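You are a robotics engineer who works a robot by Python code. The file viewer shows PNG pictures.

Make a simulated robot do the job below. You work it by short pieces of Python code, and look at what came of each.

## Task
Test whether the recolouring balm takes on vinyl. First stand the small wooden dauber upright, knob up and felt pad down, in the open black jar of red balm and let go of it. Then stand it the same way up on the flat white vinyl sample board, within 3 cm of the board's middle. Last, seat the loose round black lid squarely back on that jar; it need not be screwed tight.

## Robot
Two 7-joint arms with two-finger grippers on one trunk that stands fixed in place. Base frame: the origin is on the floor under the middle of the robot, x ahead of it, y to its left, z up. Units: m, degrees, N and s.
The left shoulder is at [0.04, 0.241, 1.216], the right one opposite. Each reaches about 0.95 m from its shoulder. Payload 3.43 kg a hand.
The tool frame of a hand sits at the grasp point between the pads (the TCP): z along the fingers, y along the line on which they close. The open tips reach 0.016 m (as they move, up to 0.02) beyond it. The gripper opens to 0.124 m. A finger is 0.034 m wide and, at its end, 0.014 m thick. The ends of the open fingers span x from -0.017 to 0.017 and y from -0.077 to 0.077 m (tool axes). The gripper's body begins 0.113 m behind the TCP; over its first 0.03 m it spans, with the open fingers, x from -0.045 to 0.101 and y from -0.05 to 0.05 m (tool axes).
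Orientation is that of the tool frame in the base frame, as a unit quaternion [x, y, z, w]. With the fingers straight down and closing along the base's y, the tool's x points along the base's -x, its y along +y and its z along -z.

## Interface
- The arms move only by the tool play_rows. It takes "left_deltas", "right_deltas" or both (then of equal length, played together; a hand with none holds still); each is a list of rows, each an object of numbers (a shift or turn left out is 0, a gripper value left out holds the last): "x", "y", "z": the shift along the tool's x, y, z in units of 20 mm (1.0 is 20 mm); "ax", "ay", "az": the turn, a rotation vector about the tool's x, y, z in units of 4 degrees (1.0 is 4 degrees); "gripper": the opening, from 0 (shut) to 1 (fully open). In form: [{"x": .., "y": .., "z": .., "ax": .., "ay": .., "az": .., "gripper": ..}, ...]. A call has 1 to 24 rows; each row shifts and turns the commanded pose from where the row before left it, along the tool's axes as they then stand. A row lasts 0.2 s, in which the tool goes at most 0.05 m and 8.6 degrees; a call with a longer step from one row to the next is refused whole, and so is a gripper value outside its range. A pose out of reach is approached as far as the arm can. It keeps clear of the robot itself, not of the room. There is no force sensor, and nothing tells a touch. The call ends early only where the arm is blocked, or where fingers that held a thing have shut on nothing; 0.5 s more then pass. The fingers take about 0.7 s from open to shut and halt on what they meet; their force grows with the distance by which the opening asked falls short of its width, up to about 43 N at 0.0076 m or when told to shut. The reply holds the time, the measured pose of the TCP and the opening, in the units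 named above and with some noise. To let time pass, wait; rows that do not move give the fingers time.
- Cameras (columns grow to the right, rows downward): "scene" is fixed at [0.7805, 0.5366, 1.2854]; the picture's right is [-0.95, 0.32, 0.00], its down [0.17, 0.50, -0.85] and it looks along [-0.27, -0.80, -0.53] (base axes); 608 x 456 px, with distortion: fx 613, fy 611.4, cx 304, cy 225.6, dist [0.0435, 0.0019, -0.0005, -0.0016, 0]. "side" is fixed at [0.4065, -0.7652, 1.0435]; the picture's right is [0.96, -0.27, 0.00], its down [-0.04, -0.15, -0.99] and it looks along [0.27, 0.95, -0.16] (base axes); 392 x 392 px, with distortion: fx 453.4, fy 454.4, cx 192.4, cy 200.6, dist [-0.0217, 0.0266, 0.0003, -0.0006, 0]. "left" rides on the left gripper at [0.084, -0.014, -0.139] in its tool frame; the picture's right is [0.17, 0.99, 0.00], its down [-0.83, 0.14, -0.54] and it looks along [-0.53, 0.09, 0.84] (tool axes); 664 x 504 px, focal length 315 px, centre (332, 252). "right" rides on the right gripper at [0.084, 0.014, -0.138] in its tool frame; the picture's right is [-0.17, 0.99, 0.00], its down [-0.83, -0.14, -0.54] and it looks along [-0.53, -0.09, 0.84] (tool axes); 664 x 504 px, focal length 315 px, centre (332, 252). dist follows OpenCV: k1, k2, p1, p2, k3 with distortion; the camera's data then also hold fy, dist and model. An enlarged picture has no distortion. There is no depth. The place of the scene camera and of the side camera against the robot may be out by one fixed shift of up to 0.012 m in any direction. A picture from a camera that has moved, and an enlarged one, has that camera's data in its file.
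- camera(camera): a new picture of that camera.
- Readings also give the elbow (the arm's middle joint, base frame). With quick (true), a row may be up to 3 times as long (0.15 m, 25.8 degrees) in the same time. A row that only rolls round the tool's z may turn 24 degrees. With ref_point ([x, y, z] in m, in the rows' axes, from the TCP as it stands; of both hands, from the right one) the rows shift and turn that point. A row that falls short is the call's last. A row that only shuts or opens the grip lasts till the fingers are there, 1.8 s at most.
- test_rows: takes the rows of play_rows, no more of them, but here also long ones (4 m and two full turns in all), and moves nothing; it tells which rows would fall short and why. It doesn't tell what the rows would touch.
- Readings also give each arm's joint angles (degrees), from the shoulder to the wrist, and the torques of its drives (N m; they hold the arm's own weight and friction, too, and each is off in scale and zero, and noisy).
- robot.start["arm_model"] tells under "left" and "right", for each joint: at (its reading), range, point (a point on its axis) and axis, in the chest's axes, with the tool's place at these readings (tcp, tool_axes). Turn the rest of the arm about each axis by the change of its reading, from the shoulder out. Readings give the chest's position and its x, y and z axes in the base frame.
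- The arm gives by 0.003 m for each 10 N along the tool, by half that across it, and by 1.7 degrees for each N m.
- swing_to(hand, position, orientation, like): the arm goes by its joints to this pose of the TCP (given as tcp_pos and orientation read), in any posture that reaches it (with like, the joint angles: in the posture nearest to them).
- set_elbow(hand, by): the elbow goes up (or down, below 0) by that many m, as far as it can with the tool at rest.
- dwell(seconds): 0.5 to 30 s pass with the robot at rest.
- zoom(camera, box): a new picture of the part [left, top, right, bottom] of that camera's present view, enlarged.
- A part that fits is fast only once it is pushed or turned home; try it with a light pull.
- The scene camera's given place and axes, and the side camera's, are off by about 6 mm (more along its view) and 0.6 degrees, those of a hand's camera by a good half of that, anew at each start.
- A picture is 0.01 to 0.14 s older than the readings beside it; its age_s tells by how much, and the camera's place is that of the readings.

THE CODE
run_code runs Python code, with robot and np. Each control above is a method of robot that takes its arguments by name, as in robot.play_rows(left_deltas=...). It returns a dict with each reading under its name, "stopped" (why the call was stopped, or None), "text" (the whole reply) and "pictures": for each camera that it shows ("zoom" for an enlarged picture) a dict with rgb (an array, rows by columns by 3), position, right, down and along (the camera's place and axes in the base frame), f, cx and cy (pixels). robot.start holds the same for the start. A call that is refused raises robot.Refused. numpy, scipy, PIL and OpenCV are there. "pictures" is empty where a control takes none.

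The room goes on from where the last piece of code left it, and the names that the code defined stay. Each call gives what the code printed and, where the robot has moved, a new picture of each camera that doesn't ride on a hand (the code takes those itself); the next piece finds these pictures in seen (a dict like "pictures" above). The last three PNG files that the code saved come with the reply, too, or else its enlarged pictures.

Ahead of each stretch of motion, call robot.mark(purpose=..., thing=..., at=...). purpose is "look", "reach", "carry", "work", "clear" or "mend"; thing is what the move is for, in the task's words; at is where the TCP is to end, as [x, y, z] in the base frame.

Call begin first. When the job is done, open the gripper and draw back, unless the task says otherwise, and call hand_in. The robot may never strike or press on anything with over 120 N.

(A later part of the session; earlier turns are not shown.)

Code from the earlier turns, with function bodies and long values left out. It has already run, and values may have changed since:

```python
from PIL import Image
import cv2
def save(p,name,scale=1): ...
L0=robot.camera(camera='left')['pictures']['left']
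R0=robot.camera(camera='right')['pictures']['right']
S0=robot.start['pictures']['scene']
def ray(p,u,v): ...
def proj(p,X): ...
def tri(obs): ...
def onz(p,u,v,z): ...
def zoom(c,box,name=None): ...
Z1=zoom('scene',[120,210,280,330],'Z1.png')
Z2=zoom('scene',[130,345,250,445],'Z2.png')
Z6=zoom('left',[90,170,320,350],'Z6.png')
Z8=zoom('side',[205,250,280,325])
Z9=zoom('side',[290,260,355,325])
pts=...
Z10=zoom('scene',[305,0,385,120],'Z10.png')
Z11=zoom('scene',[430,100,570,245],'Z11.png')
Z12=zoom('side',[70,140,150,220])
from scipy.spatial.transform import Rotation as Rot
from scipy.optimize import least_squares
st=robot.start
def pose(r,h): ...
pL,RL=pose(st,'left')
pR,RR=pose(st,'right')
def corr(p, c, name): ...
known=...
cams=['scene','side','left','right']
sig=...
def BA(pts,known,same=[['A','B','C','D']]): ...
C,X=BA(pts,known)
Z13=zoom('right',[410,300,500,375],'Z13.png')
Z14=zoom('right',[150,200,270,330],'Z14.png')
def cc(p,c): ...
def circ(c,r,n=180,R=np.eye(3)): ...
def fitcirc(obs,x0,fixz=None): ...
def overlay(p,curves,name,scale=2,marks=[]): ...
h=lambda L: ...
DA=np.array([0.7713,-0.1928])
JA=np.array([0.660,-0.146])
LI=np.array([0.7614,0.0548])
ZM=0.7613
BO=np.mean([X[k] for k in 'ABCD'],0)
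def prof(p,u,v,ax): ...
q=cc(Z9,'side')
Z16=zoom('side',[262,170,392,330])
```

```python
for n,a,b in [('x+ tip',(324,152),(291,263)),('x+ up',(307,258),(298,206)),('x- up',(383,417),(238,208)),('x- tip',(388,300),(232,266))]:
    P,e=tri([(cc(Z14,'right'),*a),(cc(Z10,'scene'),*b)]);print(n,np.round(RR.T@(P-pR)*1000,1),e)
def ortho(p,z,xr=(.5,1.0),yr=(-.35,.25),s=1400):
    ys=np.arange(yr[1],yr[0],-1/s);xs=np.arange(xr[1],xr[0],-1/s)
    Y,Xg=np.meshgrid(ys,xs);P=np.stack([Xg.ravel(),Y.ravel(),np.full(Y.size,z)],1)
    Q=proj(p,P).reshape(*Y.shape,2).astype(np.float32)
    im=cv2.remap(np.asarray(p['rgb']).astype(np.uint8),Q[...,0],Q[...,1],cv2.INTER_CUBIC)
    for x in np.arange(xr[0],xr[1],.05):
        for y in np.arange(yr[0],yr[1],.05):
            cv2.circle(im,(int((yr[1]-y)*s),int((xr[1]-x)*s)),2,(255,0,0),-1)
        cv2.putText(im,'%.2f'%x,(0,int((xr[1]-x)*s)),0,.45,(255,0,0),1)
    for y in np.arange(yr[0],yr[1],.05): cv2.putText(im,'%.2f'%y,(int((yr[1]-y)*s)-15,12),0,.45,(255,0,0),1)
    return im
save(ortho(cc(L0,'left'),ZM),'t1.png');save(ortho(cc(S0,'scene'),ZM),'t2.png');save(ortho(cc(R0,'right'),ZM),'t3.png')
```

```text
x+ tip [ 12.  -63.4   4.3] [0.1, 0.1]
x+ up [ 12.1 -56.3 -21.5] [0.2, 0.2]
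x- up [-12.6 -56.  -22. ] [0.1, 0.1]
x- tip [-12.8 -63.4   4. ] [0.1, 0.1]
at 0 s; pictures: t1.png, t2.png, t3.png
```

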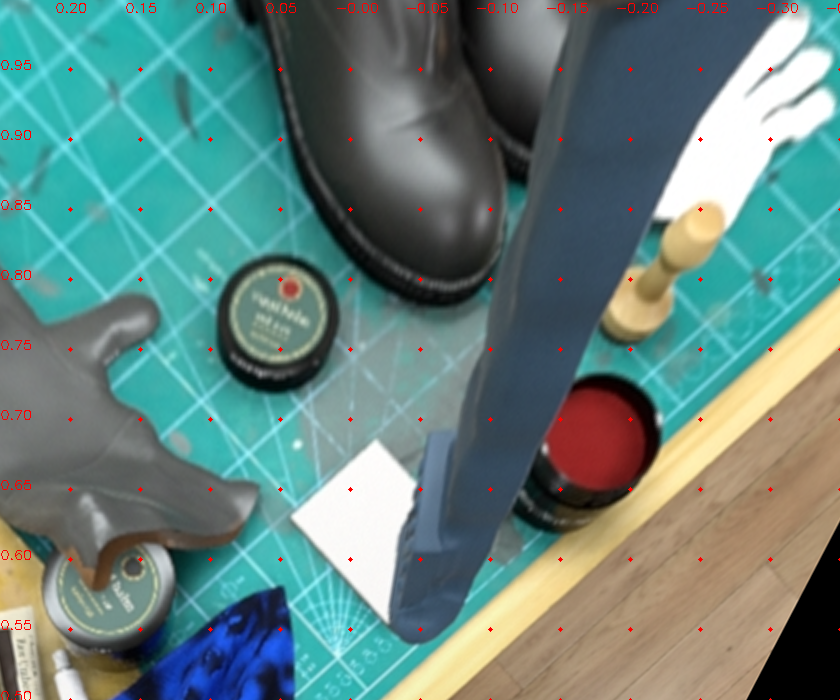

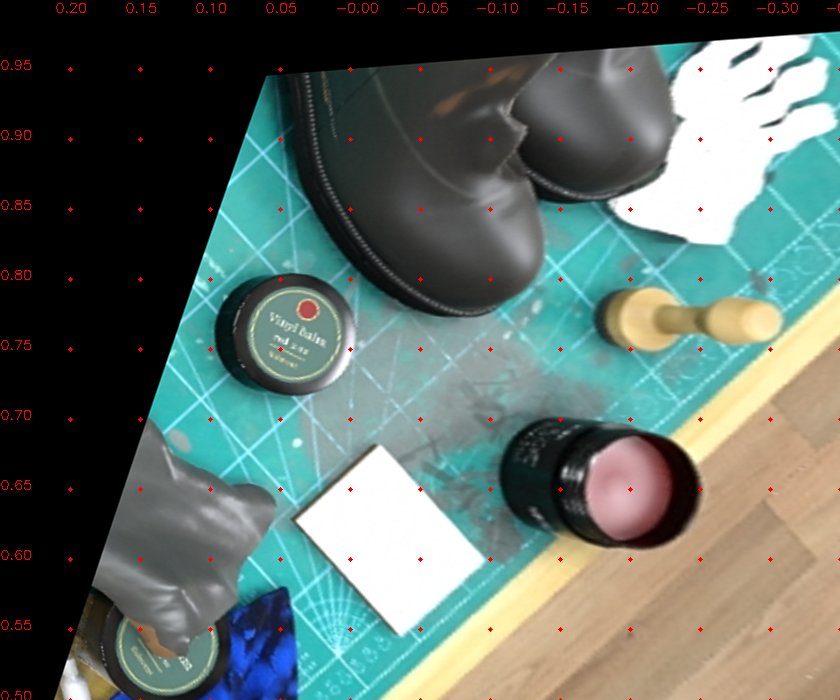

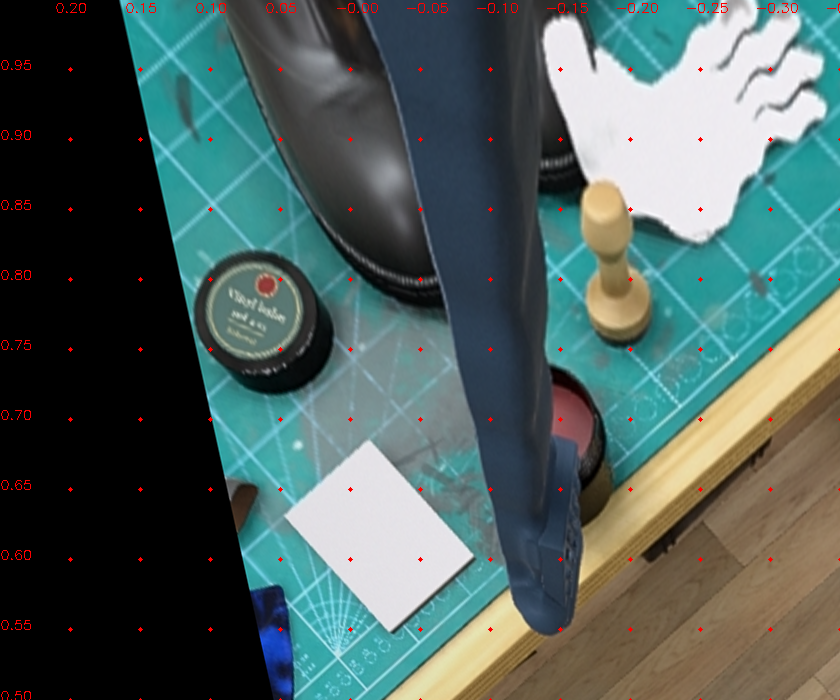

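```python
def Rt(yaw,lean):
    R0_=np.diag([-1.,1,-1])
    return Rot.from_euler('z',yaw,degrees=True).as_matrix()@Rot.from_euler('y',-lean,degrees=True).as_matrix()@R0_
cmd={'left':[pL.copy(),RL.copy(),1.0],'right':[pR.copy(),RR.copy(),1.0]}
def torows(hand,poses):
    p,R,_=cmd[hand];rows=[]
    for q,Q,g in poses:
        s=R.T@(q-p)/0.02;a=np.degrees(Rot.from_matrix(R.T@Q).as_rotvec())/4
        r=dict(x=float(s[0]),y=float(s[1]),z=float(s[2]),ax=float(a[0]),ay=float(a[1]),az=float(a[2]))
        if g is not None: r['gripper']=float(g)
        rows.append(r);p,R=q,Q
    return rows
def test(hand,poses):
    r=robot.test_rows(**{hand+'_deltas':torows(hand,poses)});return r['text']
print(Rt(0,20))
for lean in (10,15,20):
    R=Rt(0,lean)
    print('R',lean,test('right',[(np.array([.755,-.193,.87]),R,None),(np.array([.773,-.193,.807]),R,None),(np.array([.662,-.146,.838]),R,None),(np.array([.617,-.023,.812]),R,None)]))
for lean in (15,20,25):
    R=Rt(-22,lean)
    print('L',lean,test('left',[(np.array([.75,.058,.84]),R,None),(np.array([.761,.055,.782]),R,None),(np.array([.66,-.146,.812]),R,None)]))
```

```text
[[-0.93969262  0.          0.34202014]
 [ 0.          1.          0.        ]
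 [-0.34202014  0.         -0.93969262]]
R 10 right hand would fall short: row 2 (row 2: the arm is stretched; short by 0.021 m and 0.0 degrees; another posture of the arm reaches the last pose)
R 15 every row is in reach
R 20 every row is in reach
L 15 left hand would fall short: row 1, 2, 3 (row 1: joint 7 at its end (1 is at the shoulder); short by 0.053 m and 3.0 degrees; another posture of the arm reaches the last pose)
L 20 left hand would fall short: row 1, 2, 3 (row 1: joint 7 at its end (1 is at the shoulder); short by 0.016 m and 1.0 degrees; another posture of the arm reaches the last pose)
L 25 left hand would fall short: row 2 (row 2: joint 7 at its end (1 is at the shoulder); short by 0.005 m and 0.0 degrees; another posture of the arm reaches the last pose)
at 0 s; pictures: scene, side
```

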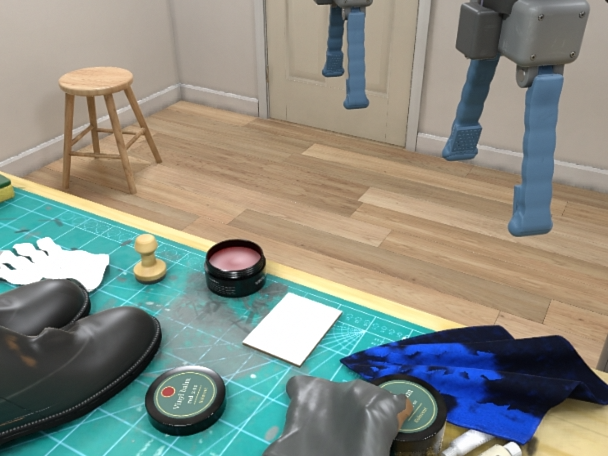

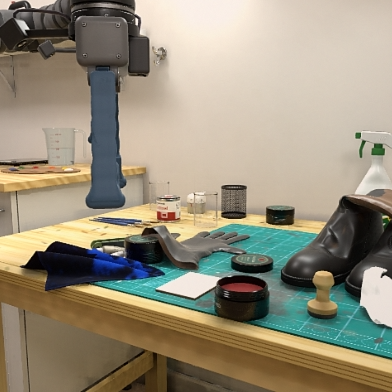

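```python
for yaw in (-50,-40,-30,-10,0):
  for lean in (20,25):
    R=Rt(yaw,lean)
    print('L',yaw,lean,test('left',[(np.array([.75,.058,.84]),R,None),(np.array([.761,.055,.782]),R,None),(np.array([.75,.058,.84]),R,None),(np.array([.66,-.146,.812]),R,None)]))
for yaw in (0,10,20):
  for lean in (25,28,31,35):
    R=Rt(yaw,lean)
    print('R',yaw,lean,test('right',[(np.array([.617,-.023,.87]),Rt(5,18),None),(np.array([.74,.05,.84]),R,None),(np.array([.757,.053,.782]),R,None),(np.array([.66,-.146,.812]),R,None)]))
```

```text
L -50 20 left hand would fall short: row 1, 2, 3, 4 (row 1: joint 7 at its end (1 is at the shoulder); short by 0.147 m and 20.0 degrees; another posture of the arm reaches the last pose)
L -50 25 left hand would fall short: row 1, 2, 3, 4 (row 1: joint 7 at its end (1 is at the shoulder); short by 0.139 m and 20.0 degrees; another posture of the arm reaches the last pose)
L -40 20 left hand would fall short: row 1, 2, 3, 4 (row 1: joint 7 at its end (1 is at the shoulder); short by 0.114 m and 13.0 degrees; another posture of the arm reaches the last pose)
L -40 25 left hand would fall short: row 1, 2, 3, 4 (row 1: joint 7 at its end (1 is at the shoulder); short by 0.09 m and 11.0 degrees; another posture of the arm reaches the last pose)
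L -30 20 left hand would fall short: row 1, 2, 3, 4 (row 1: joint 7 at its end (1 is at the shoulder); short by 0.06 m and 5.0 degrees; another posture of the arm reaches the last pose)
L -30 25 left hand would fall short: row 1, 2, 3 (row 1: joint 7 at its end (1 is at the shoulder); short by 0.028 m and 3.0 degrees; another posture of the arm reaches the last pose)
L -10 20 every row is in reach
L -10 25 every row is in reach
L 0 20 every row is in reach
L 0 25 every row is in reach
R 0 25 right hand would fall short: row 3 (row 3: the arm is stretched; short by 0.018 m and 0.0 degrees; another posture of the arm reaches the last pose)
R 0 28 right hand would fall short: row 3 (row 3: the arm is stretched; short by 0.003 m and 0.0 degrees; another posture of the arm reaches the last pose)
R 0 31 every row is in reach
R 0 35 every row is in reach
R 10 25 right hand would fall short: row 3 (row 3: the arm is stretched; short by 0.008 m and 0.0 degrees; another posture of the arm reaches the last pose)
R 10 28 every row is in reach
R 10 31 every row is in reach
R 10 35 every row is in reach
R 20 25 every row is in reach
R 20 28 every row is in reach
R 20 31 every row is in reach
R 20 35 every row is in reach
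at 0 s; pictures: scene, side
```

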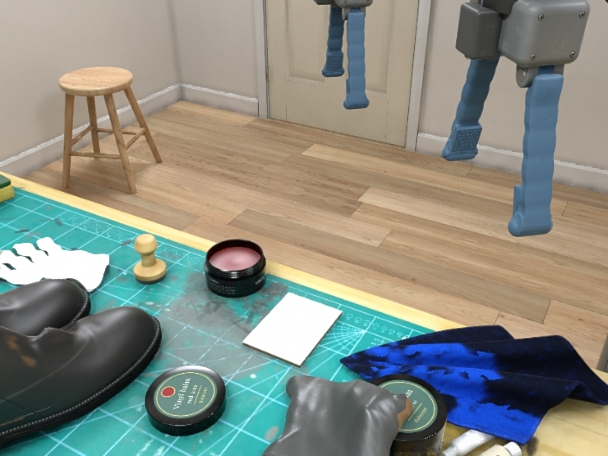

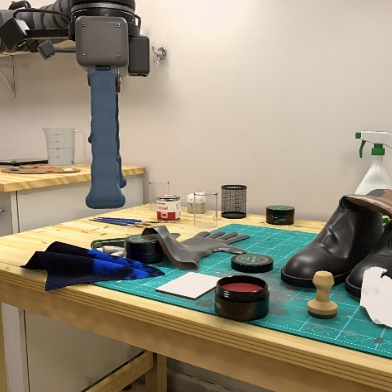

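```python
from scipy.special import comb
def path(hand,ctrl,R1=None,g1=None,n=None,vmax=0.042,rspan=(0,1),gspan=(0,1)):
    p0,R0_,g0=cmd[hand]
    P=np.array([p0]+[np.array(c,float) for c in ctrl]);m=len(P)-1
    t=np.linspace(0,1,400);B=sum(comb(m,i)*((1-t)**(m-i)*t**i)[:,None]*P[i] for i in range(m+1))
    s=np.r_[0,np.cumsum(np.linalg.norm(np.diff(B,axis=0),axis=1))];Ln=s[-1]
    if R1 is None: R1=R0_
    rv=Rot.from_matrix(R0_.T@R1).as_rotvec()
    if n is None: n=int(max(2,np.ceil(1.5*Ln/vmax),np.ceil(1.5*np.degrees(np.linalg.norm(rv))/7)))
    out=[]
    for k in range(1,n+1):
        u=k/n;e=3*u*u-2*u**3
        q=np.array([np.interp(e*Ln,s,B[:,j]) for j in range(3)]) if Ln>1e-9 else p0.copy()
        er=np.clip((e-rspan[0])/(rspan[1]-rspan[0]),0,1);eg=np.clip((u-gspan[0])/(gspan[1]-gspan[0]),0,1)
        out.append((q,R0_@Rot.from_rotvec(rv*er).as_matrix(),None if g1 is None else g0+(g1-g0)*eg))
    return out
last=None
def play(**hp):
    global last
    r=robot.play_rows(**{h_+'_deltas':torows(h_,ps) for h_,ps in hp.items()});last=r
    for h_,ps in hp.items():
        gs=[g for _,_,g in ps if g is not None]
        cmd[h_]=[ps[-1][0].copy(),ps[-1][1].copy(),gs[-1] if gs else cmd[h_][2]]
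        p,R=pose(r,h_)
        print(h_,'t',r['t'],'stopped',r['stopped'],'pos',p,'err mm',np.round((p-cmd[h_][0])*1000,1),'rot err',np.round(np.degrees(Rot.from_matrix(R@cmd[h_][1].T).as_rotvec()),2),'open',r[h_+'_opening'])
        print('  joints',r[h_+'_joint angles'],'torq',r[h_+'_joint torques'])
    if r['stopped']: print(r['text'])
    return r
def hold(hand,g=None): return [(cmd[hand][0].copy(),cmd[hand][1].copy(),g)]
RD=Rt(8,18)
KN=np.array([0.7713,-0.1928,0.8122])
G=KN+RD[:,2]*0.004
pre=G-RD[:,2]*0.06
ps=path('right',[pre-RD[:,2]*0.09+[-0.05,0,0],pre],RD,0.52)
print(len(ps),test('right',ps))
robot.mark(purpose='reach',thing='small wooden dauber',at=G.tolist())
r=play(right=ps)
R1=robot.camera(camera='right')['pictures']['right'];r1=r
overlay(cc(R1,'right'),[circ([*DA,ZM],.021,40),circ([*DA,.8246],.012,40),circ([*DA,.812],.0155,40),circ([*JA,.804],.0391,60)],'R1.png',1.5,marks=[cmd['right'][0]])
```

```text
13 every row is in reach
right t 3.2 stopped None pos [ 0.7526 -0.1939  0.8636] err mm [-1.6  1.3 -1.9] rot err [-0.14  0.22  0.11] open 0.0638
  joints [66.1, 18.9, -57.9, 54.0, 79.6, -92.9, 47.4] torq [26.36, 1.65, 6.03, 5.11, -0.03, 0.31, -0.09]
at 3 s; pictures: scene, side, R1.png
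```

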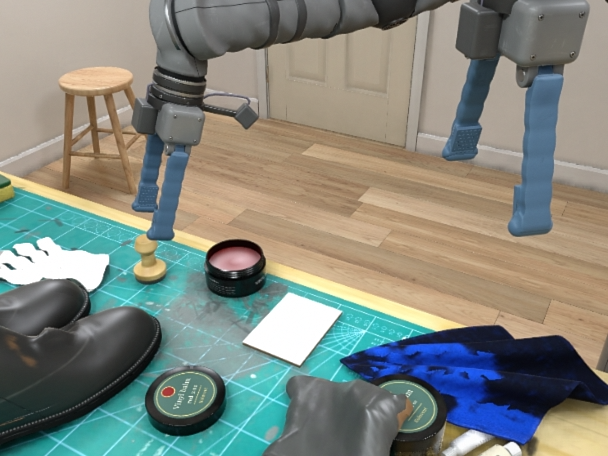

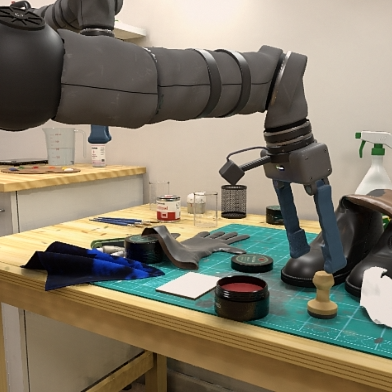

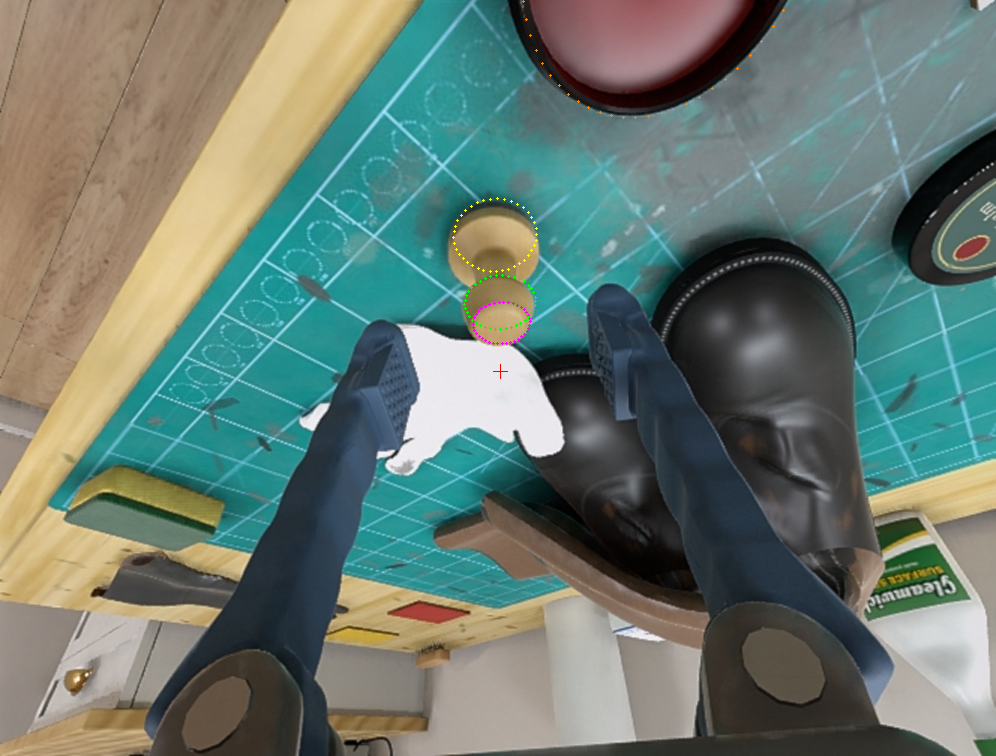

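```python
def avgpose(hand,n=6):
    ps=[];qs=[];cp=[]
    for i in range(n):
        r=robot.camera(camera=hand)
        if hand+'_tcp_pos' in r: ps.append(r[hand+'_tcp_pos']);qs.append(r[hand+'_orientation'])
        cp.append(r['pictures'][hand]['position'])
    return np.array(ps),np.array(qs),np.array(cp)
print(avgpose('right',4))
ZR1=zoom('right',[270,120,400,240])
KN=np.array([0.7715,-0.1933,0.8122]);G=KN+RD[:,2]*0.004
tgt=G+np.array([0.0008,-0.0006,0.001])
ps=path('right',[tgt],n=5)
r=play(right=ps)
e=np.array(r['right_tcp_pos'])-G;print(e)
if np.abs(e).max()<0.003:
    r=play(right=hold('right',0.33)+hold('right',0.205)+hold('right',0.205))
rg=r
Za=zoom('scene',[110,190,200,295],'Za.png');Zb=zoom('side',[285,245,365,325]);save(Zb,'Zb.png',2)
Zc=zoom('right',[250,140,420,320],'Zc.png')
```

```text
(array([], dtype=float64), array([], dtype=float64), array([[ 0.6307, -0.1978,  0.9694],
       [ 0.6307, -0.1978,  0.9694],
       [ 0.6307, -0.1978,  0.9694],
       [ 0.6307, -0.1978,  0.9694]]))
right t 4.9 stopped None pos [ 0.7729 -0.1934  0.8086] err mm [-0.6  0.3 -0.8] rot err [-0.04  0.11  0.24] open 0.0638
  joints [65.8, 12.2, -58.1, 37.8, 74.6, -81.4, 36.0] torq [27.02, 0.97, 4.44, 5.33, -0.01, 0.35, -0.06]
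[ 0.00017596 -0.00027203  0.00020423]
right t 6.2 stopped None pos [ 0.7728 -0.1936  0.8085] err mm [-0.7  0.1 -0.9] rot err [-0.04  0.11  0.24] open 0.0247
  joints [65.8, 12.2, -58.1, 37.8, 74.5, -81.4, 36.0] torq [27.42, 0.74, 4.67, 5.07, 0.08, 0.27, -0.06]
at 6 s; pictures: scene, side, Za.png, Zb.png, Zc.png
```

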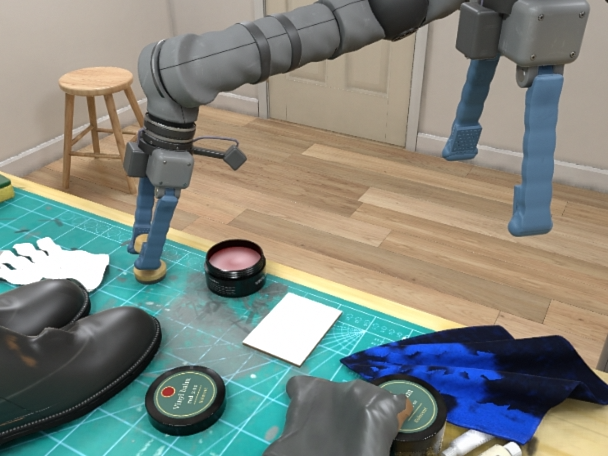

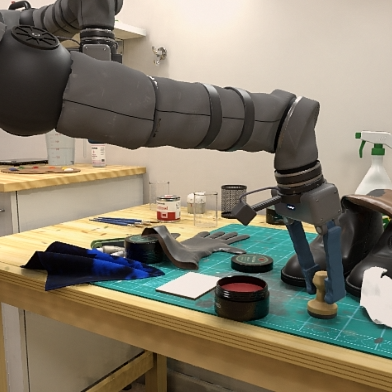

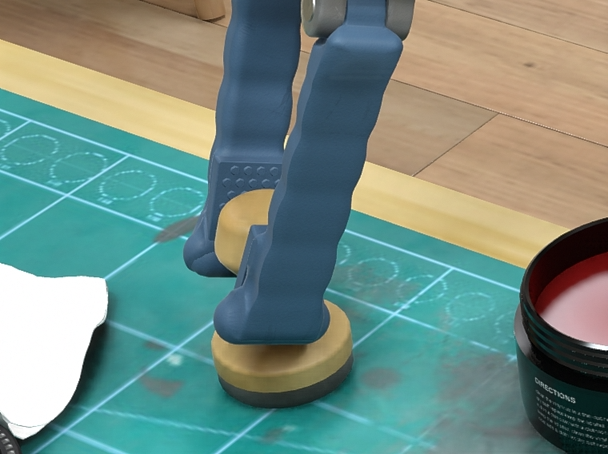

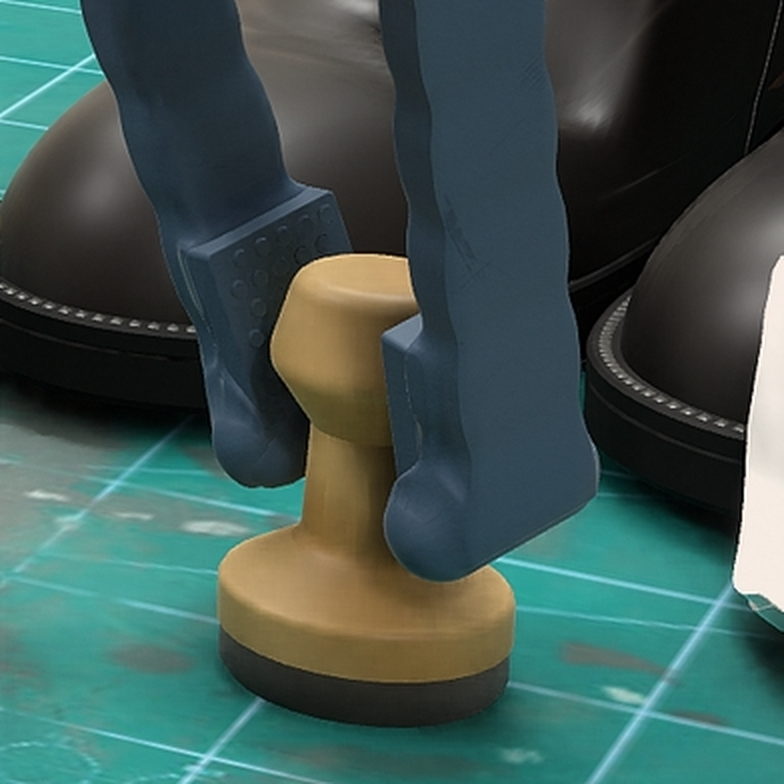

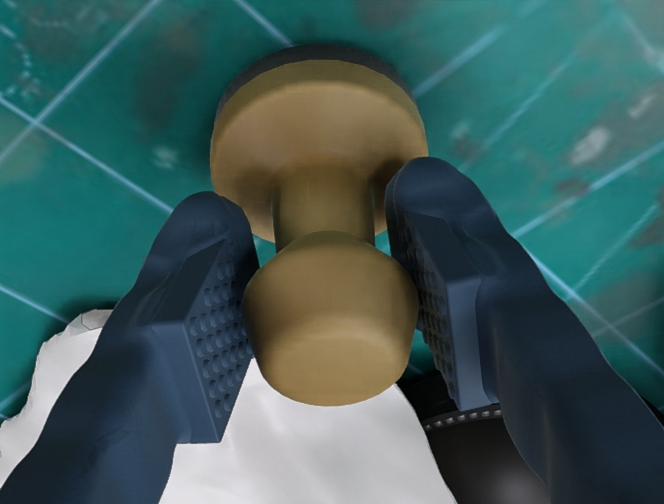

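```python
r=play(right=hold('right',0.14));rg=r
Zc2=zoom('right',[250,140,420,320],'Zc.png');Zb=zoom('side',[285,245,365,325]);save(Zb,'Zb.png',2)
```

```text
right t 7.0 stopped None pos [ 0.7728 -0.1936  0.8085] err mm [-0.7  0.1 -0.9] rot err [-0.04  0.11  0.24] open 0.0203
  joints [65.8, 12.2, -58.1, 37.8, 74.5, -81.4, 36.0] torq [27.56, 0.44, 4.62, 5.03, 0.05, 0.27, -0.06]
at 7 s; pictures: scene, side, Zc.png, Zb.png
```

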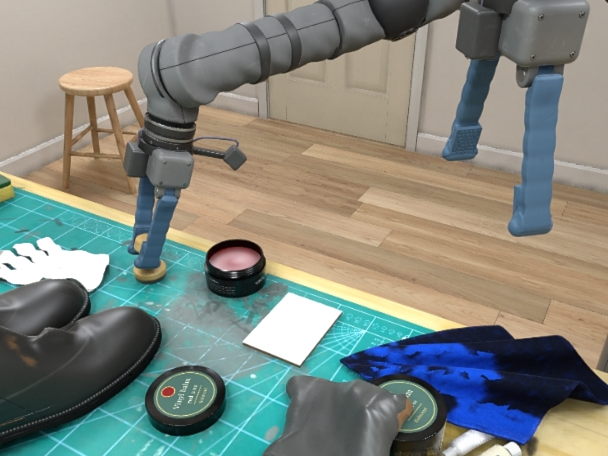

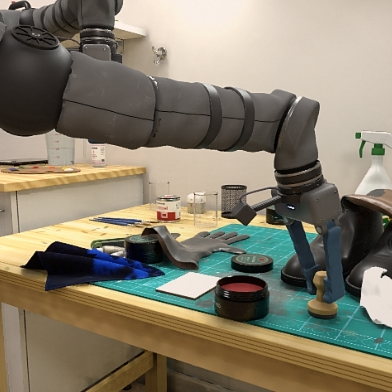

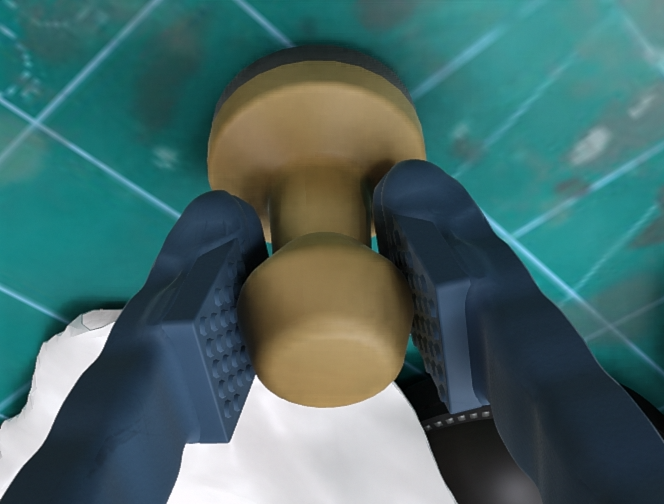

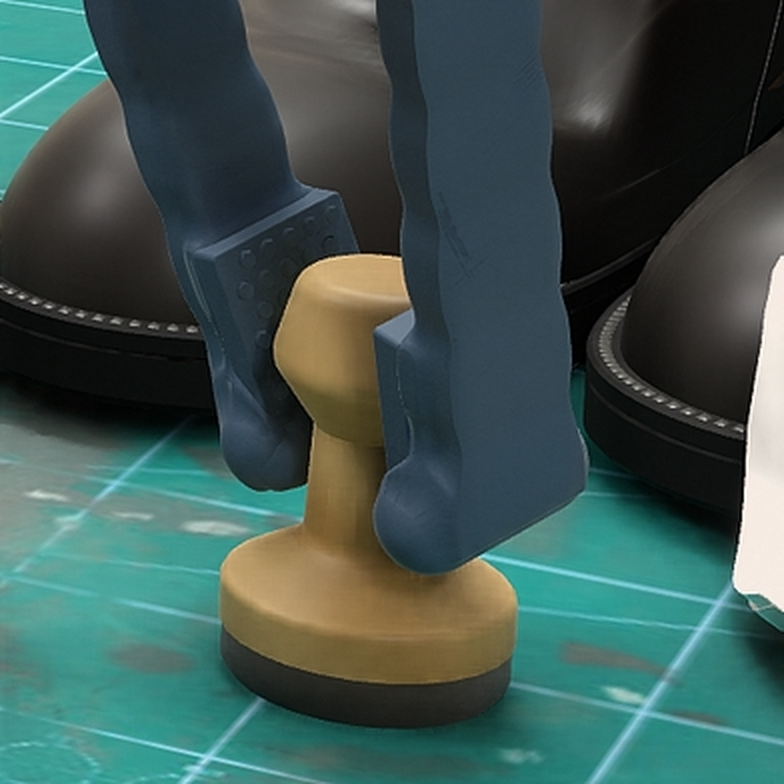

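```python
OFF=np.array(rg['right_tcp_pos'])-np.array([0.7715,-0.1938,0.7614]);print(OFF)
TJ=np.array([*JA,0.7925])+OFF
ab=TJ+[0,0,0.02]
p0=cmd['right'][0]
ps=path('right',[p0+[0,0,0.085],ab+[0,0,0.035],ab],n=10)
print(np.round([q-OFF for q,_,_ in ps],3))
robot.mark(purpose='carry',thing='small wooden dauber into the open black jar of red balm',at=TJ.tolist())
r=play(right=ps);r2=r
b=np.array(r['right_tcp_pos'])-OFF
cur=[circ(b,.021,60),circ(b+[0,0,.0074],.0219,60),circ([*JA,.804],.0391,90),circ([*JA,.7925],.036,90)]
Za=zoom('scene',[185,195,285,300]);overlay(cc(Za,'scene'),cur,'Za.png',1.5)
Zb=zoom('side',[200,235,290,325]);overlay(cc(Zb,'side'),cur,'Zb.png',2)
Zc=zoom('right',[200,90,460,320]);overlay(cc(Zc,'right'),cur,'Zc.png',1.5)
```

```text
[0.0013 0.0002 0.0471]
[[ 0.772 -0.194  0.767]
 [ 0.77  -0.193  0.78 ]
 [ 0.764 -0.19   0.798]
 [ 0.75  -0.184  0.816]
 [ 0.729 -0.176  0.828]
 [ 0.707 -0.166  0.834]
 [ 0.685 -0.157  0.833]
 [ 0.668 -0.15   0.827]
 [ 0.661 -0.146  0.817]
 [ 0.66  -0.146  0.812]]
right t 9.6 stopped None pos [ 0.6625 -0.145   0.8586] err mm [ 1.2  0.8 -1. ] rot err [-0.16  0.22  0.23] open 0.0203
  joints [59.2, 26.0, -60.7, 82.2, 81.4, -102.9, 70.0] torq [23.33, 0.93, 8.02, 4.32, -0.18, 0.23, -0.09]
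at 10 s; pictures: scene, side, Za.png, Zb.png, Zc.png
```

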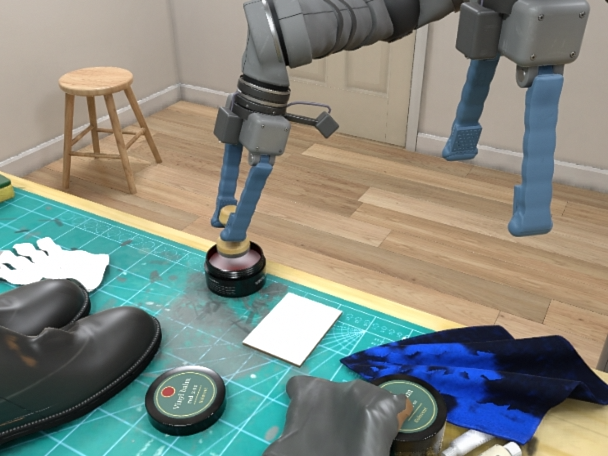

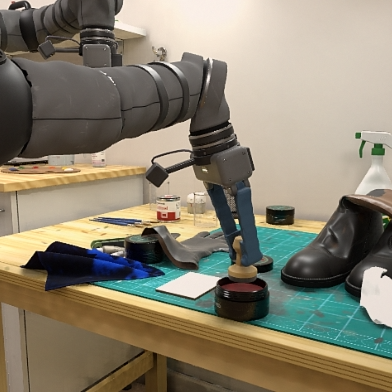

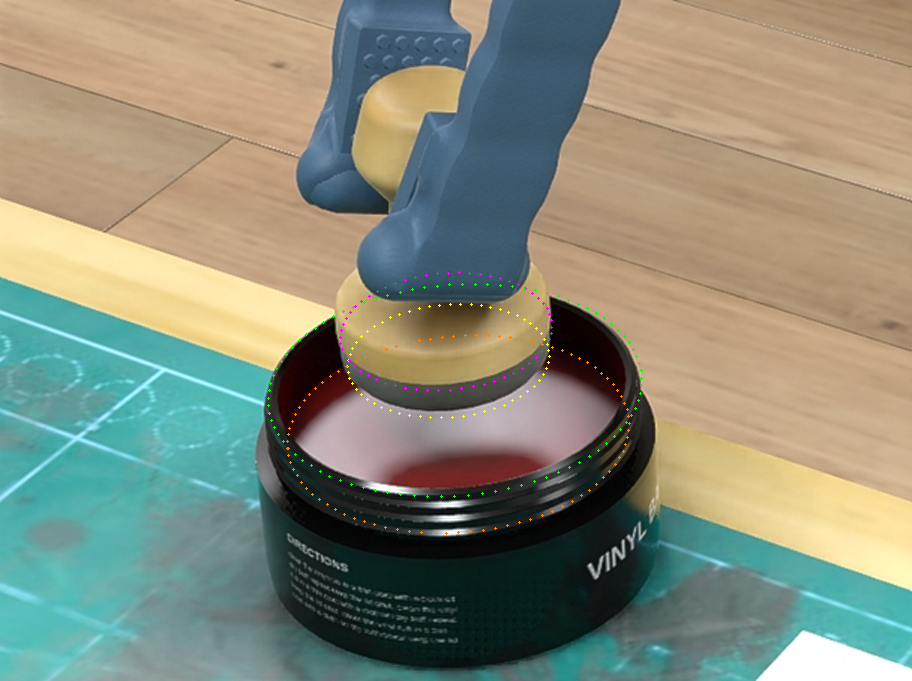

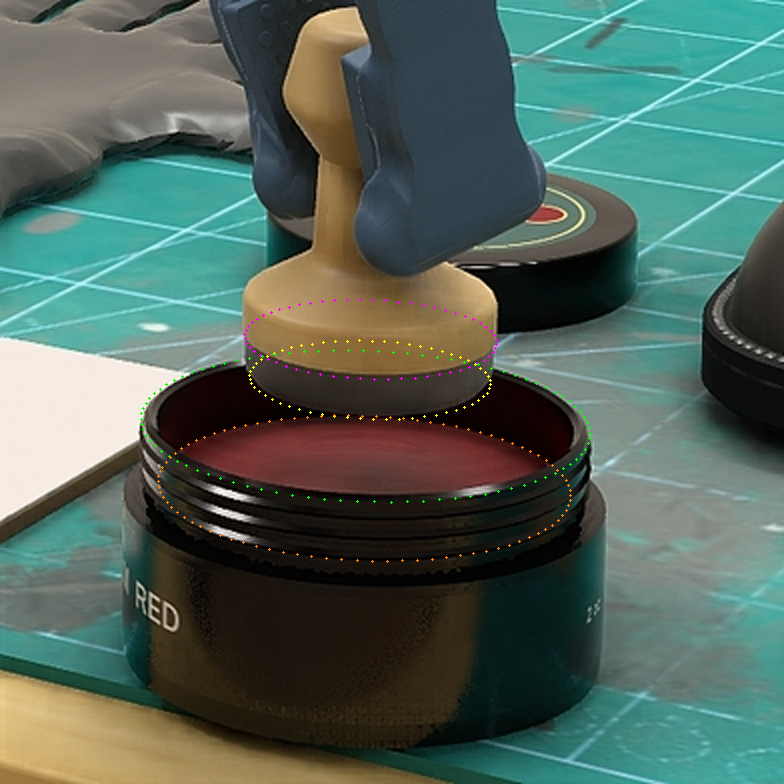

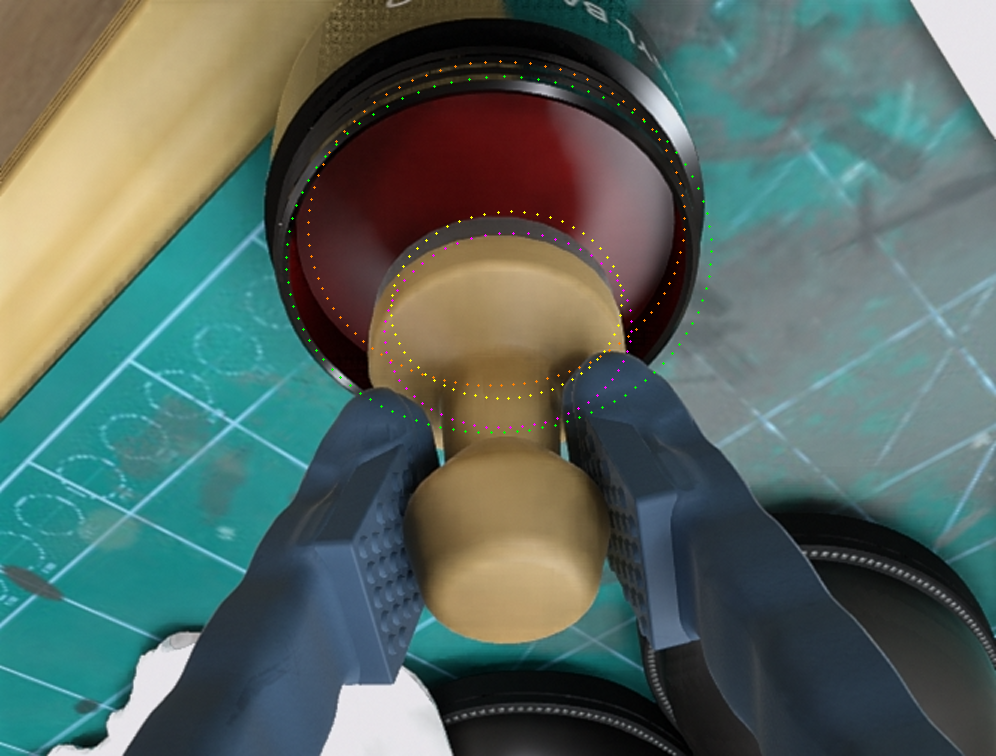

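```python
ZJ=Zc;ZJs=Za;ZJd=Zb
tgt=cmd['right'][0]+[-0.001,-0.001,-0.0197]
r=play(right=path('right',[tgt],n=4));r3=r
b=np.array(r['right_tcp_pos'])-OFF;print(b)
cur=[circ(b,.021,60),circ(b+[0,0,.0074],.0219,60),circ([*JA,.804],.0391,90)]
Za=zoom('scene',[185,195,285,300]);overlay(cc(Za,'scene'),[],'Za.png',1.5)
Zb=zoom('side',[200,235,290,325]);overlay(cc(Zb,'side'),[],'Zb.png',2)
Zc=zoom('right',[200,90,460,320]);overlay(cc(Zc,'right'),[],'Zc.png',1.5)
```

```text
right t 10.8 stopped None pos [ 0.6598 -0.1455  0.8409] err mm [-0.5  1.3  1. ] rot err [-0.37  0.09  0.19] open 0.0203
  joints [57.6, 25.9, -61.0, 81.6, 79.1, -100.6, 68.9] torq [22.4, 0.74, 7.29, 4.83, 0.09, 0.12, -0.01]
[ 0.6585 -0.1457  0.7938]
at 11 s; pictures: scene, side, Za.png, Zb.png, Zc.png
```

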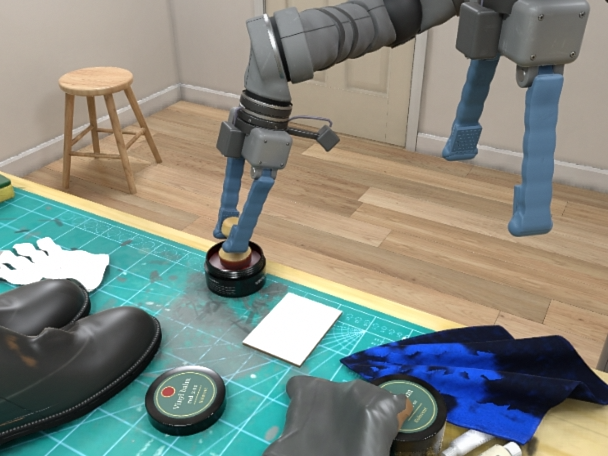

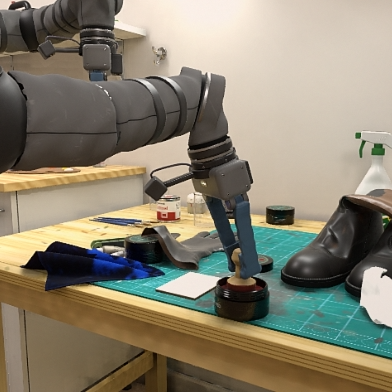

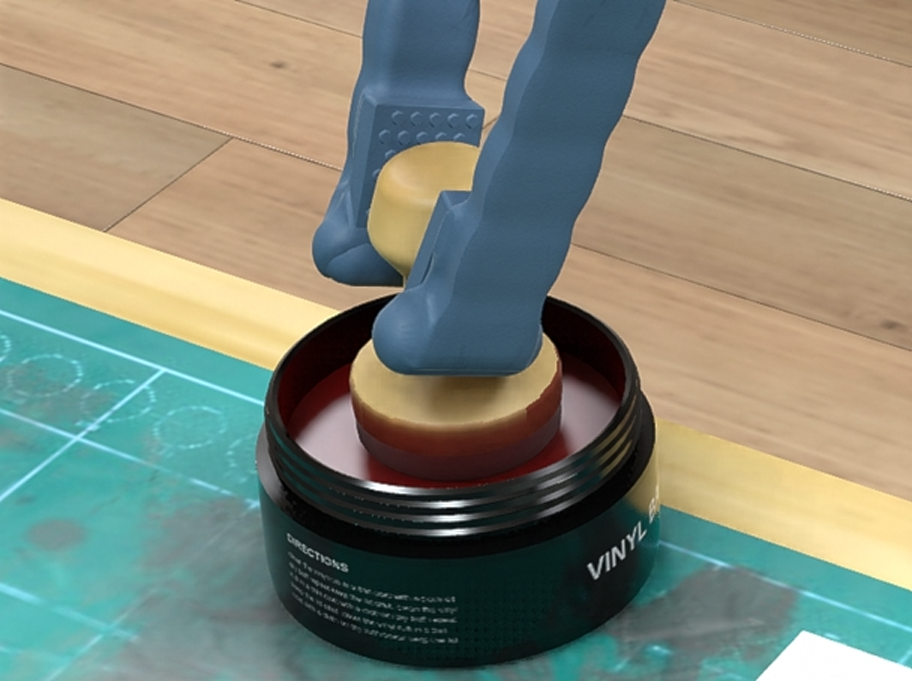

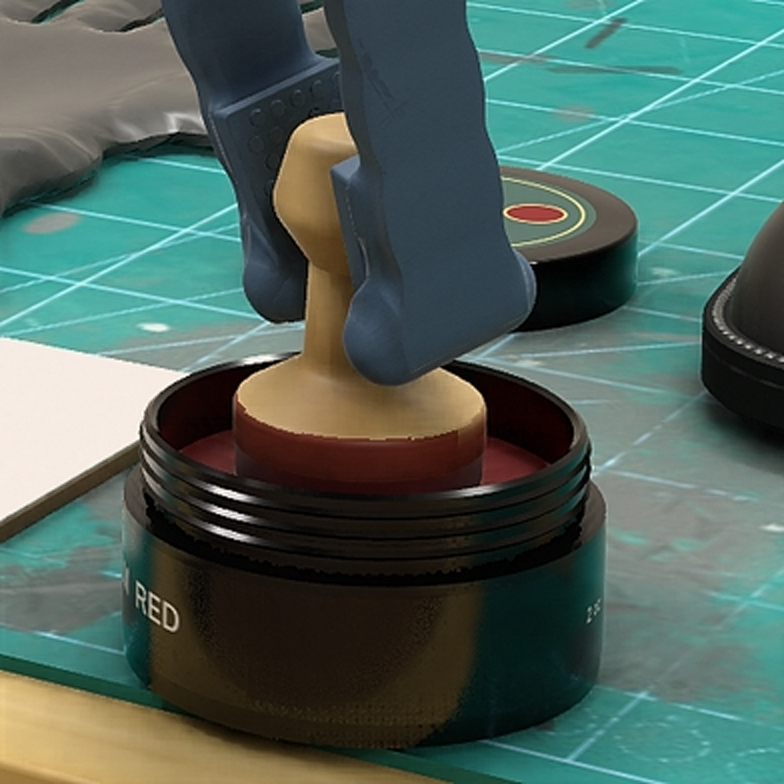

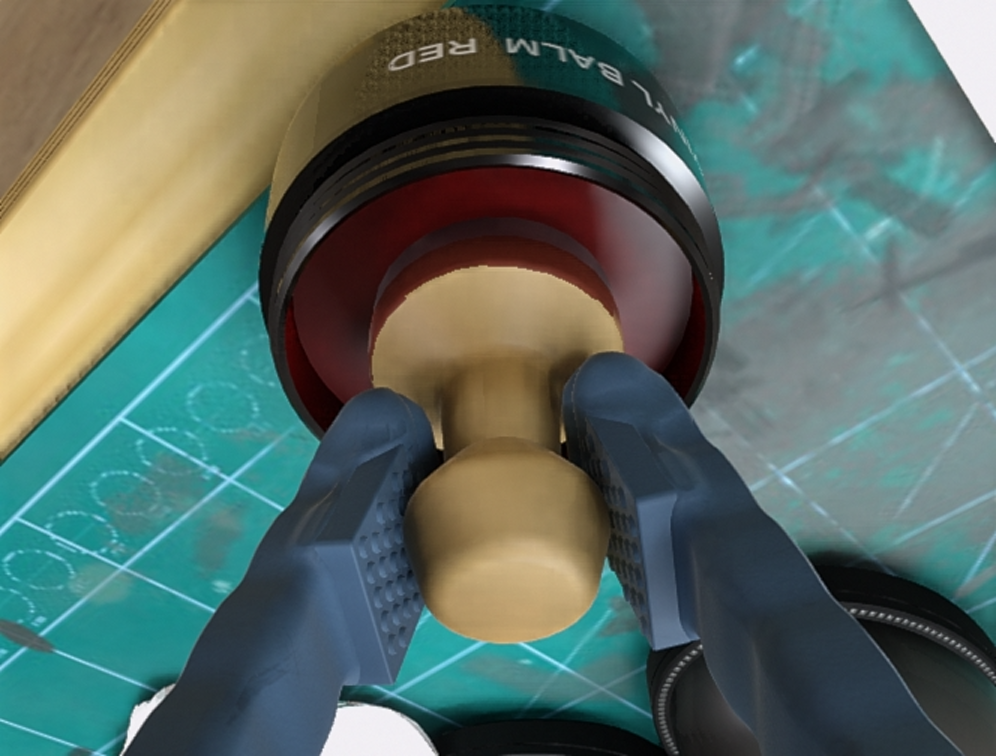

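```python
ZJ2=Zc
robot.mark(purpose='clear',thing='small wooden dauber standing in the jar',at=cmd['right'][0].tolist())
r=play(right=hold('right',0.3)+hold('right',0.65))
r=robot.dwell(seconds=2.0);print(r['text']);r4=r
Za=zoom('scene',[185,195,285,300]);overlay(cc(Za,'scene'),[],'Za.png',1.5)
Zb=zoom('side',[200,235,290,325]);overlay(cc(Zb,'side'),[],'Zb.png',2)
Zc=zoom('right',[200,90,460,320]);overlay(cc(Zc,'right'),[],'Zc.png',1.5)
```

```text
right t 12.0 stopped None pos [ 0.6599 -0.1461  0.8393] err mm [-0.4  0.7 -0.6] rot err [ 0.11 -0.1   0.14] open 0.0804
  joints [57.3, 26.1, -60.8, 81.8, 78.9, -99.9, 68.6] torq [23.19, 1.44, 7.96, 4.69, -0.08, 0.15, -0.07]
t: 14.0
left_tcp_pos: [0.4735, 0.1261, 1.0263]
left_orientation: [0.065, 0.998, 0.0, 0.0]
left_opening: 0.124
left_joint angles: [100.6, 36.7, -93.9, 109.9, -116.1, 108.7, -149.5]
left_joint torques: [20.27, -1.83, 11.95, -2.42, 0.06, -0.29, -0.08]
left_elbow: [0.3475, 0.435, 1.2698]
right_tcp_pos: [0.66, -0.1461, 0.8393]
right_orientation: [-0.07, 0.985, 0.012, 0.157]
right_opening: 0.0804
right_joint angles: [57.3, 26.1, -60.8, 81.8, 78.9, -99.9, 68.6]
right_joint torques: [23.34, 1.4, 7.88, 4.73, -0.06, 0.15, -0.06]
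right_elbow: [0.3359, -0.3774, 1.0441]
chest position: [0.0004, -0.0002, 1.2165]
chest axes: [[1.0, 0.0, 0.0], [0.0, 1.0, 0.0], [0.0, 0.0, 1.0]]
at 14 s; pictures: scene, side, Za.png, Zb.png, Zc.png
```

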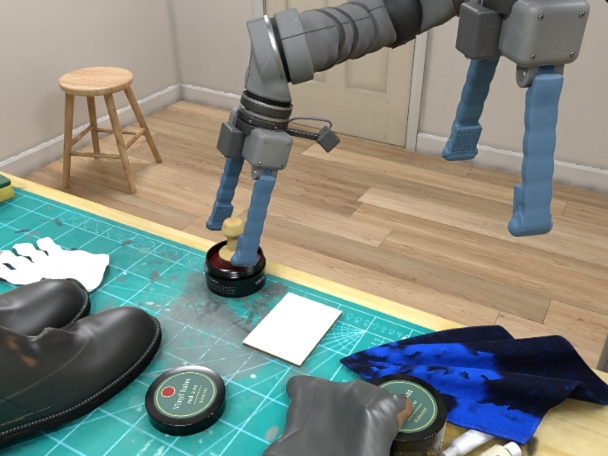

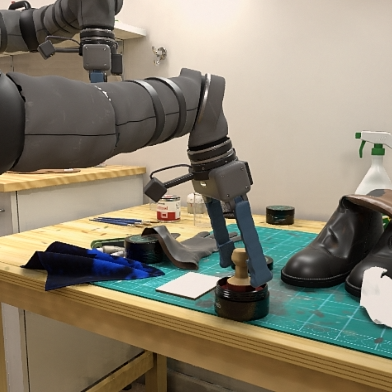

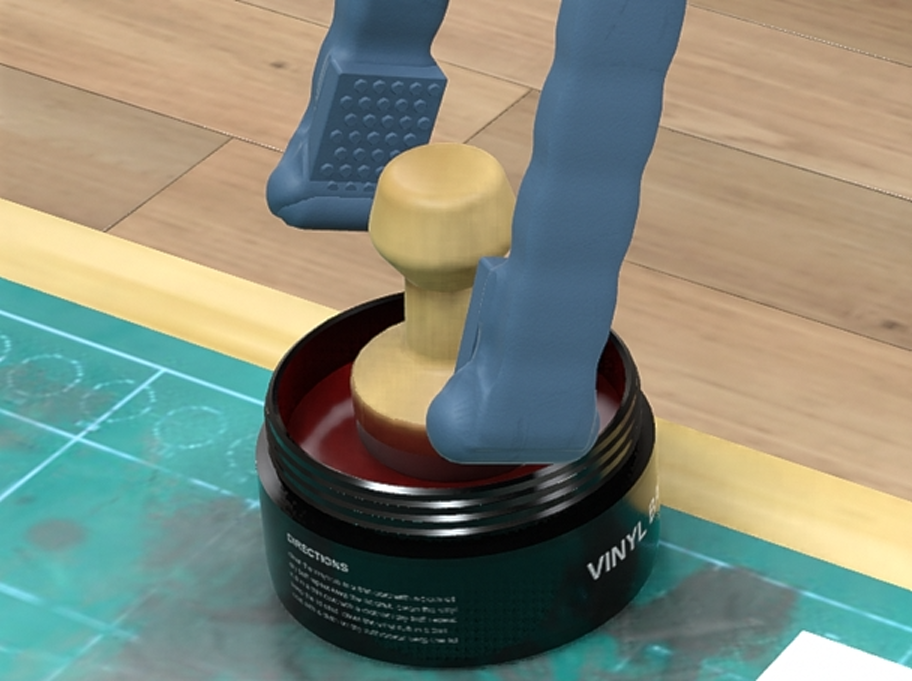

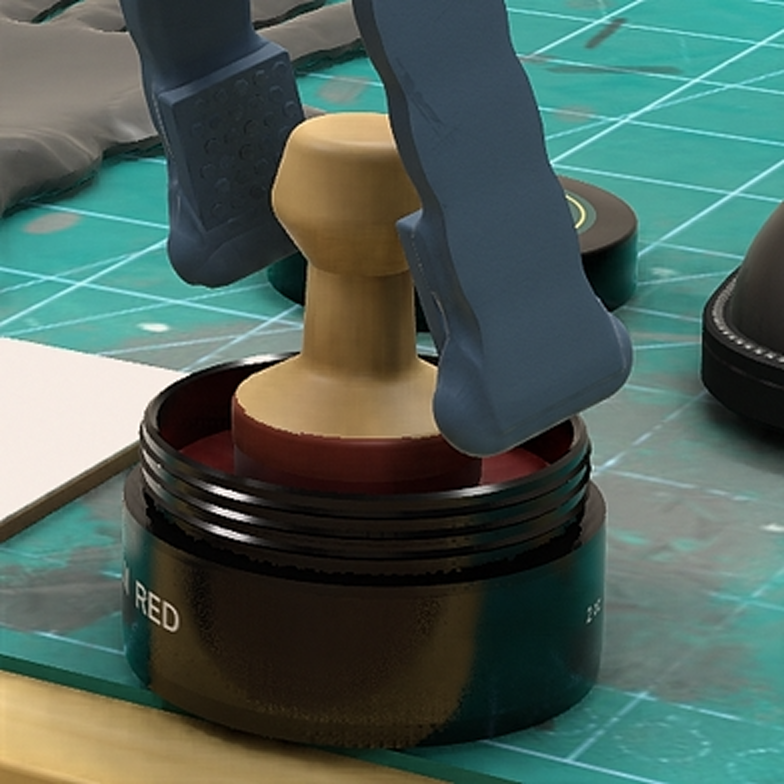

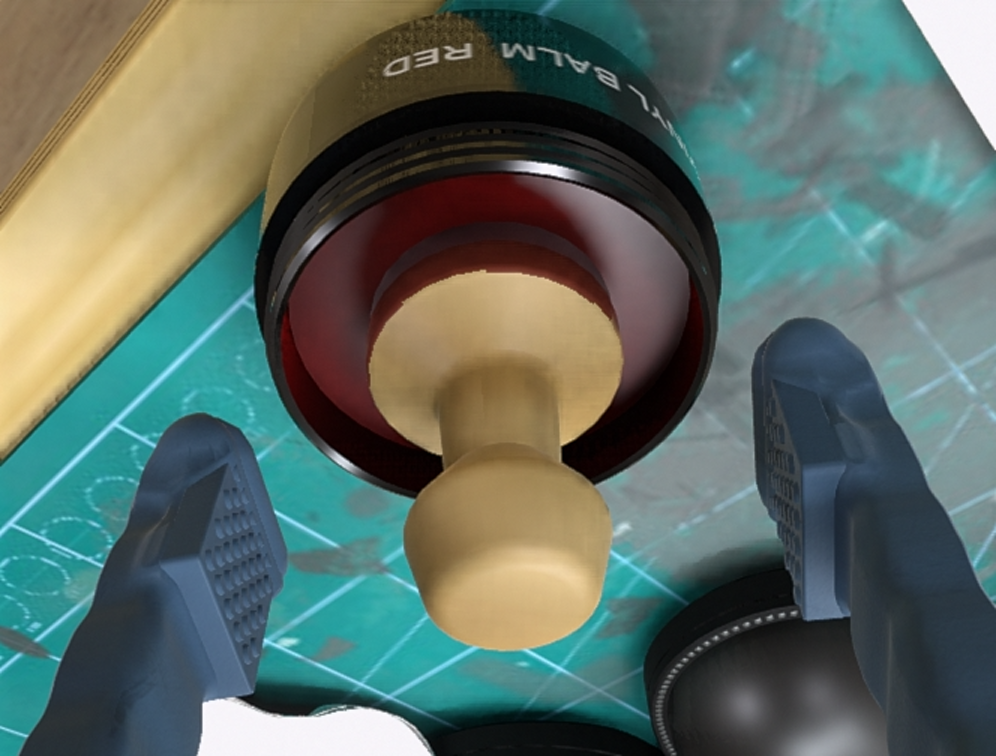

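```python
ZJ3=Zc;ZJ3s=Za;ZJ3d=Zb
R4=robot.camera(camera='right')['pictures']['right']
robot.mark(purpose='reach',thing='small wooden dauber',at=cmd['right'][0].tolist())
r=play(right=hold('right',0.3)+hold('right',0.135));rg2=r
assert 0.018<r['right_opening']<0.024
OFF2=np.array([0.001,-0.0003,r['right_tcp_pos'][2]-0.7939]);print(OFF2)
TB=BO+OFF2
ab=TB+[0,0,0.006]
p0=cmd['right'][0]
ps=path('right',[p0+[0,0,0.07],ab+[0,0,0.07],ab],n=11)
print(np.round([q-OFF2 for q,_,_ in ps],3));t_=test('right',ps);print(t_)
assert 'every row' in t_
robot.mark(purpose='carry',thing='small wooden dauber onto the white vinyl sample board',at=TB.tolist())
r=play(right=ps);r5=r
b=np.array(r['right_tcp_pos'])-OFF2;print(b)
cur=[circ(b,.021,60),circ(b+[0,0,.0074],.0219,60),circ(BO,.03,60)];mk=[X[k] for k in 'ABCD']
Za=zoom('scene',[230,255,350,375]);overlay(cc(Za,'scene'),cur,'Za.png',1.5,mk)
Zb=zoom('side',[145,225,235,315]);overlay(cc(Zb,'side'),cur,'Zb.png',2,mk)
Zc=zoom('right',[170,50,490,320]);overlay(cc(Zc,'right'),cur,'Zc.png',1.5,mk)
```

```text
right t 15.2 stopped None pos [ 0.66   -0.1461  0.8393] err mm [-0.3  0.7 -0.6] rot err [ 0.11 -0.1   0.14] open 0.0199
  joints [57.3, 26.1, -60.8, 81.8, 78.9, -99.9, 68.6] torq [23.36, 1.28, 7.95, 4.71, -0.06, 0.13, -0.05]
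[ 0.001  -0.0003  0.0454]
[[ 0.659 -0.146  0.799]
 [ 0.658 -0.144  0.811]
 [ 0.655 -0.134  0.825]
 [ 0.648 -0.115  0.835]
 [ 0.64  -0.092  0.837]
 [ 0.632 -0.069  0.831]
 [ 0.624 -0.048  0.82 ]
 [ 0.619 -0.033  0.804]
 [ 0.616 -0.025  0.788]
 [ 0.615 -0.023  0.776]
 [ 0.615 -0.023  0.772]]
every row is in reach
right t 17.9 stopped None pos [ 0.6153 -0.0225  0.8168] err mm [-1.   0.6 -0.5] rot err [ 0.11 -0.1   0.14] open 0.0199
  joints [56.6, 14.8, -67.4, 82.7, 74.4, -103.0, 82.9] torq [22.27, -1.49, 7.64, 4.97, -0.22, 0.16, -0.08]
[ 0.6143 -0.0222  0.7714]
at 18 s; pictures: scene, side, Za.png, Zb.png, Zc.png
```

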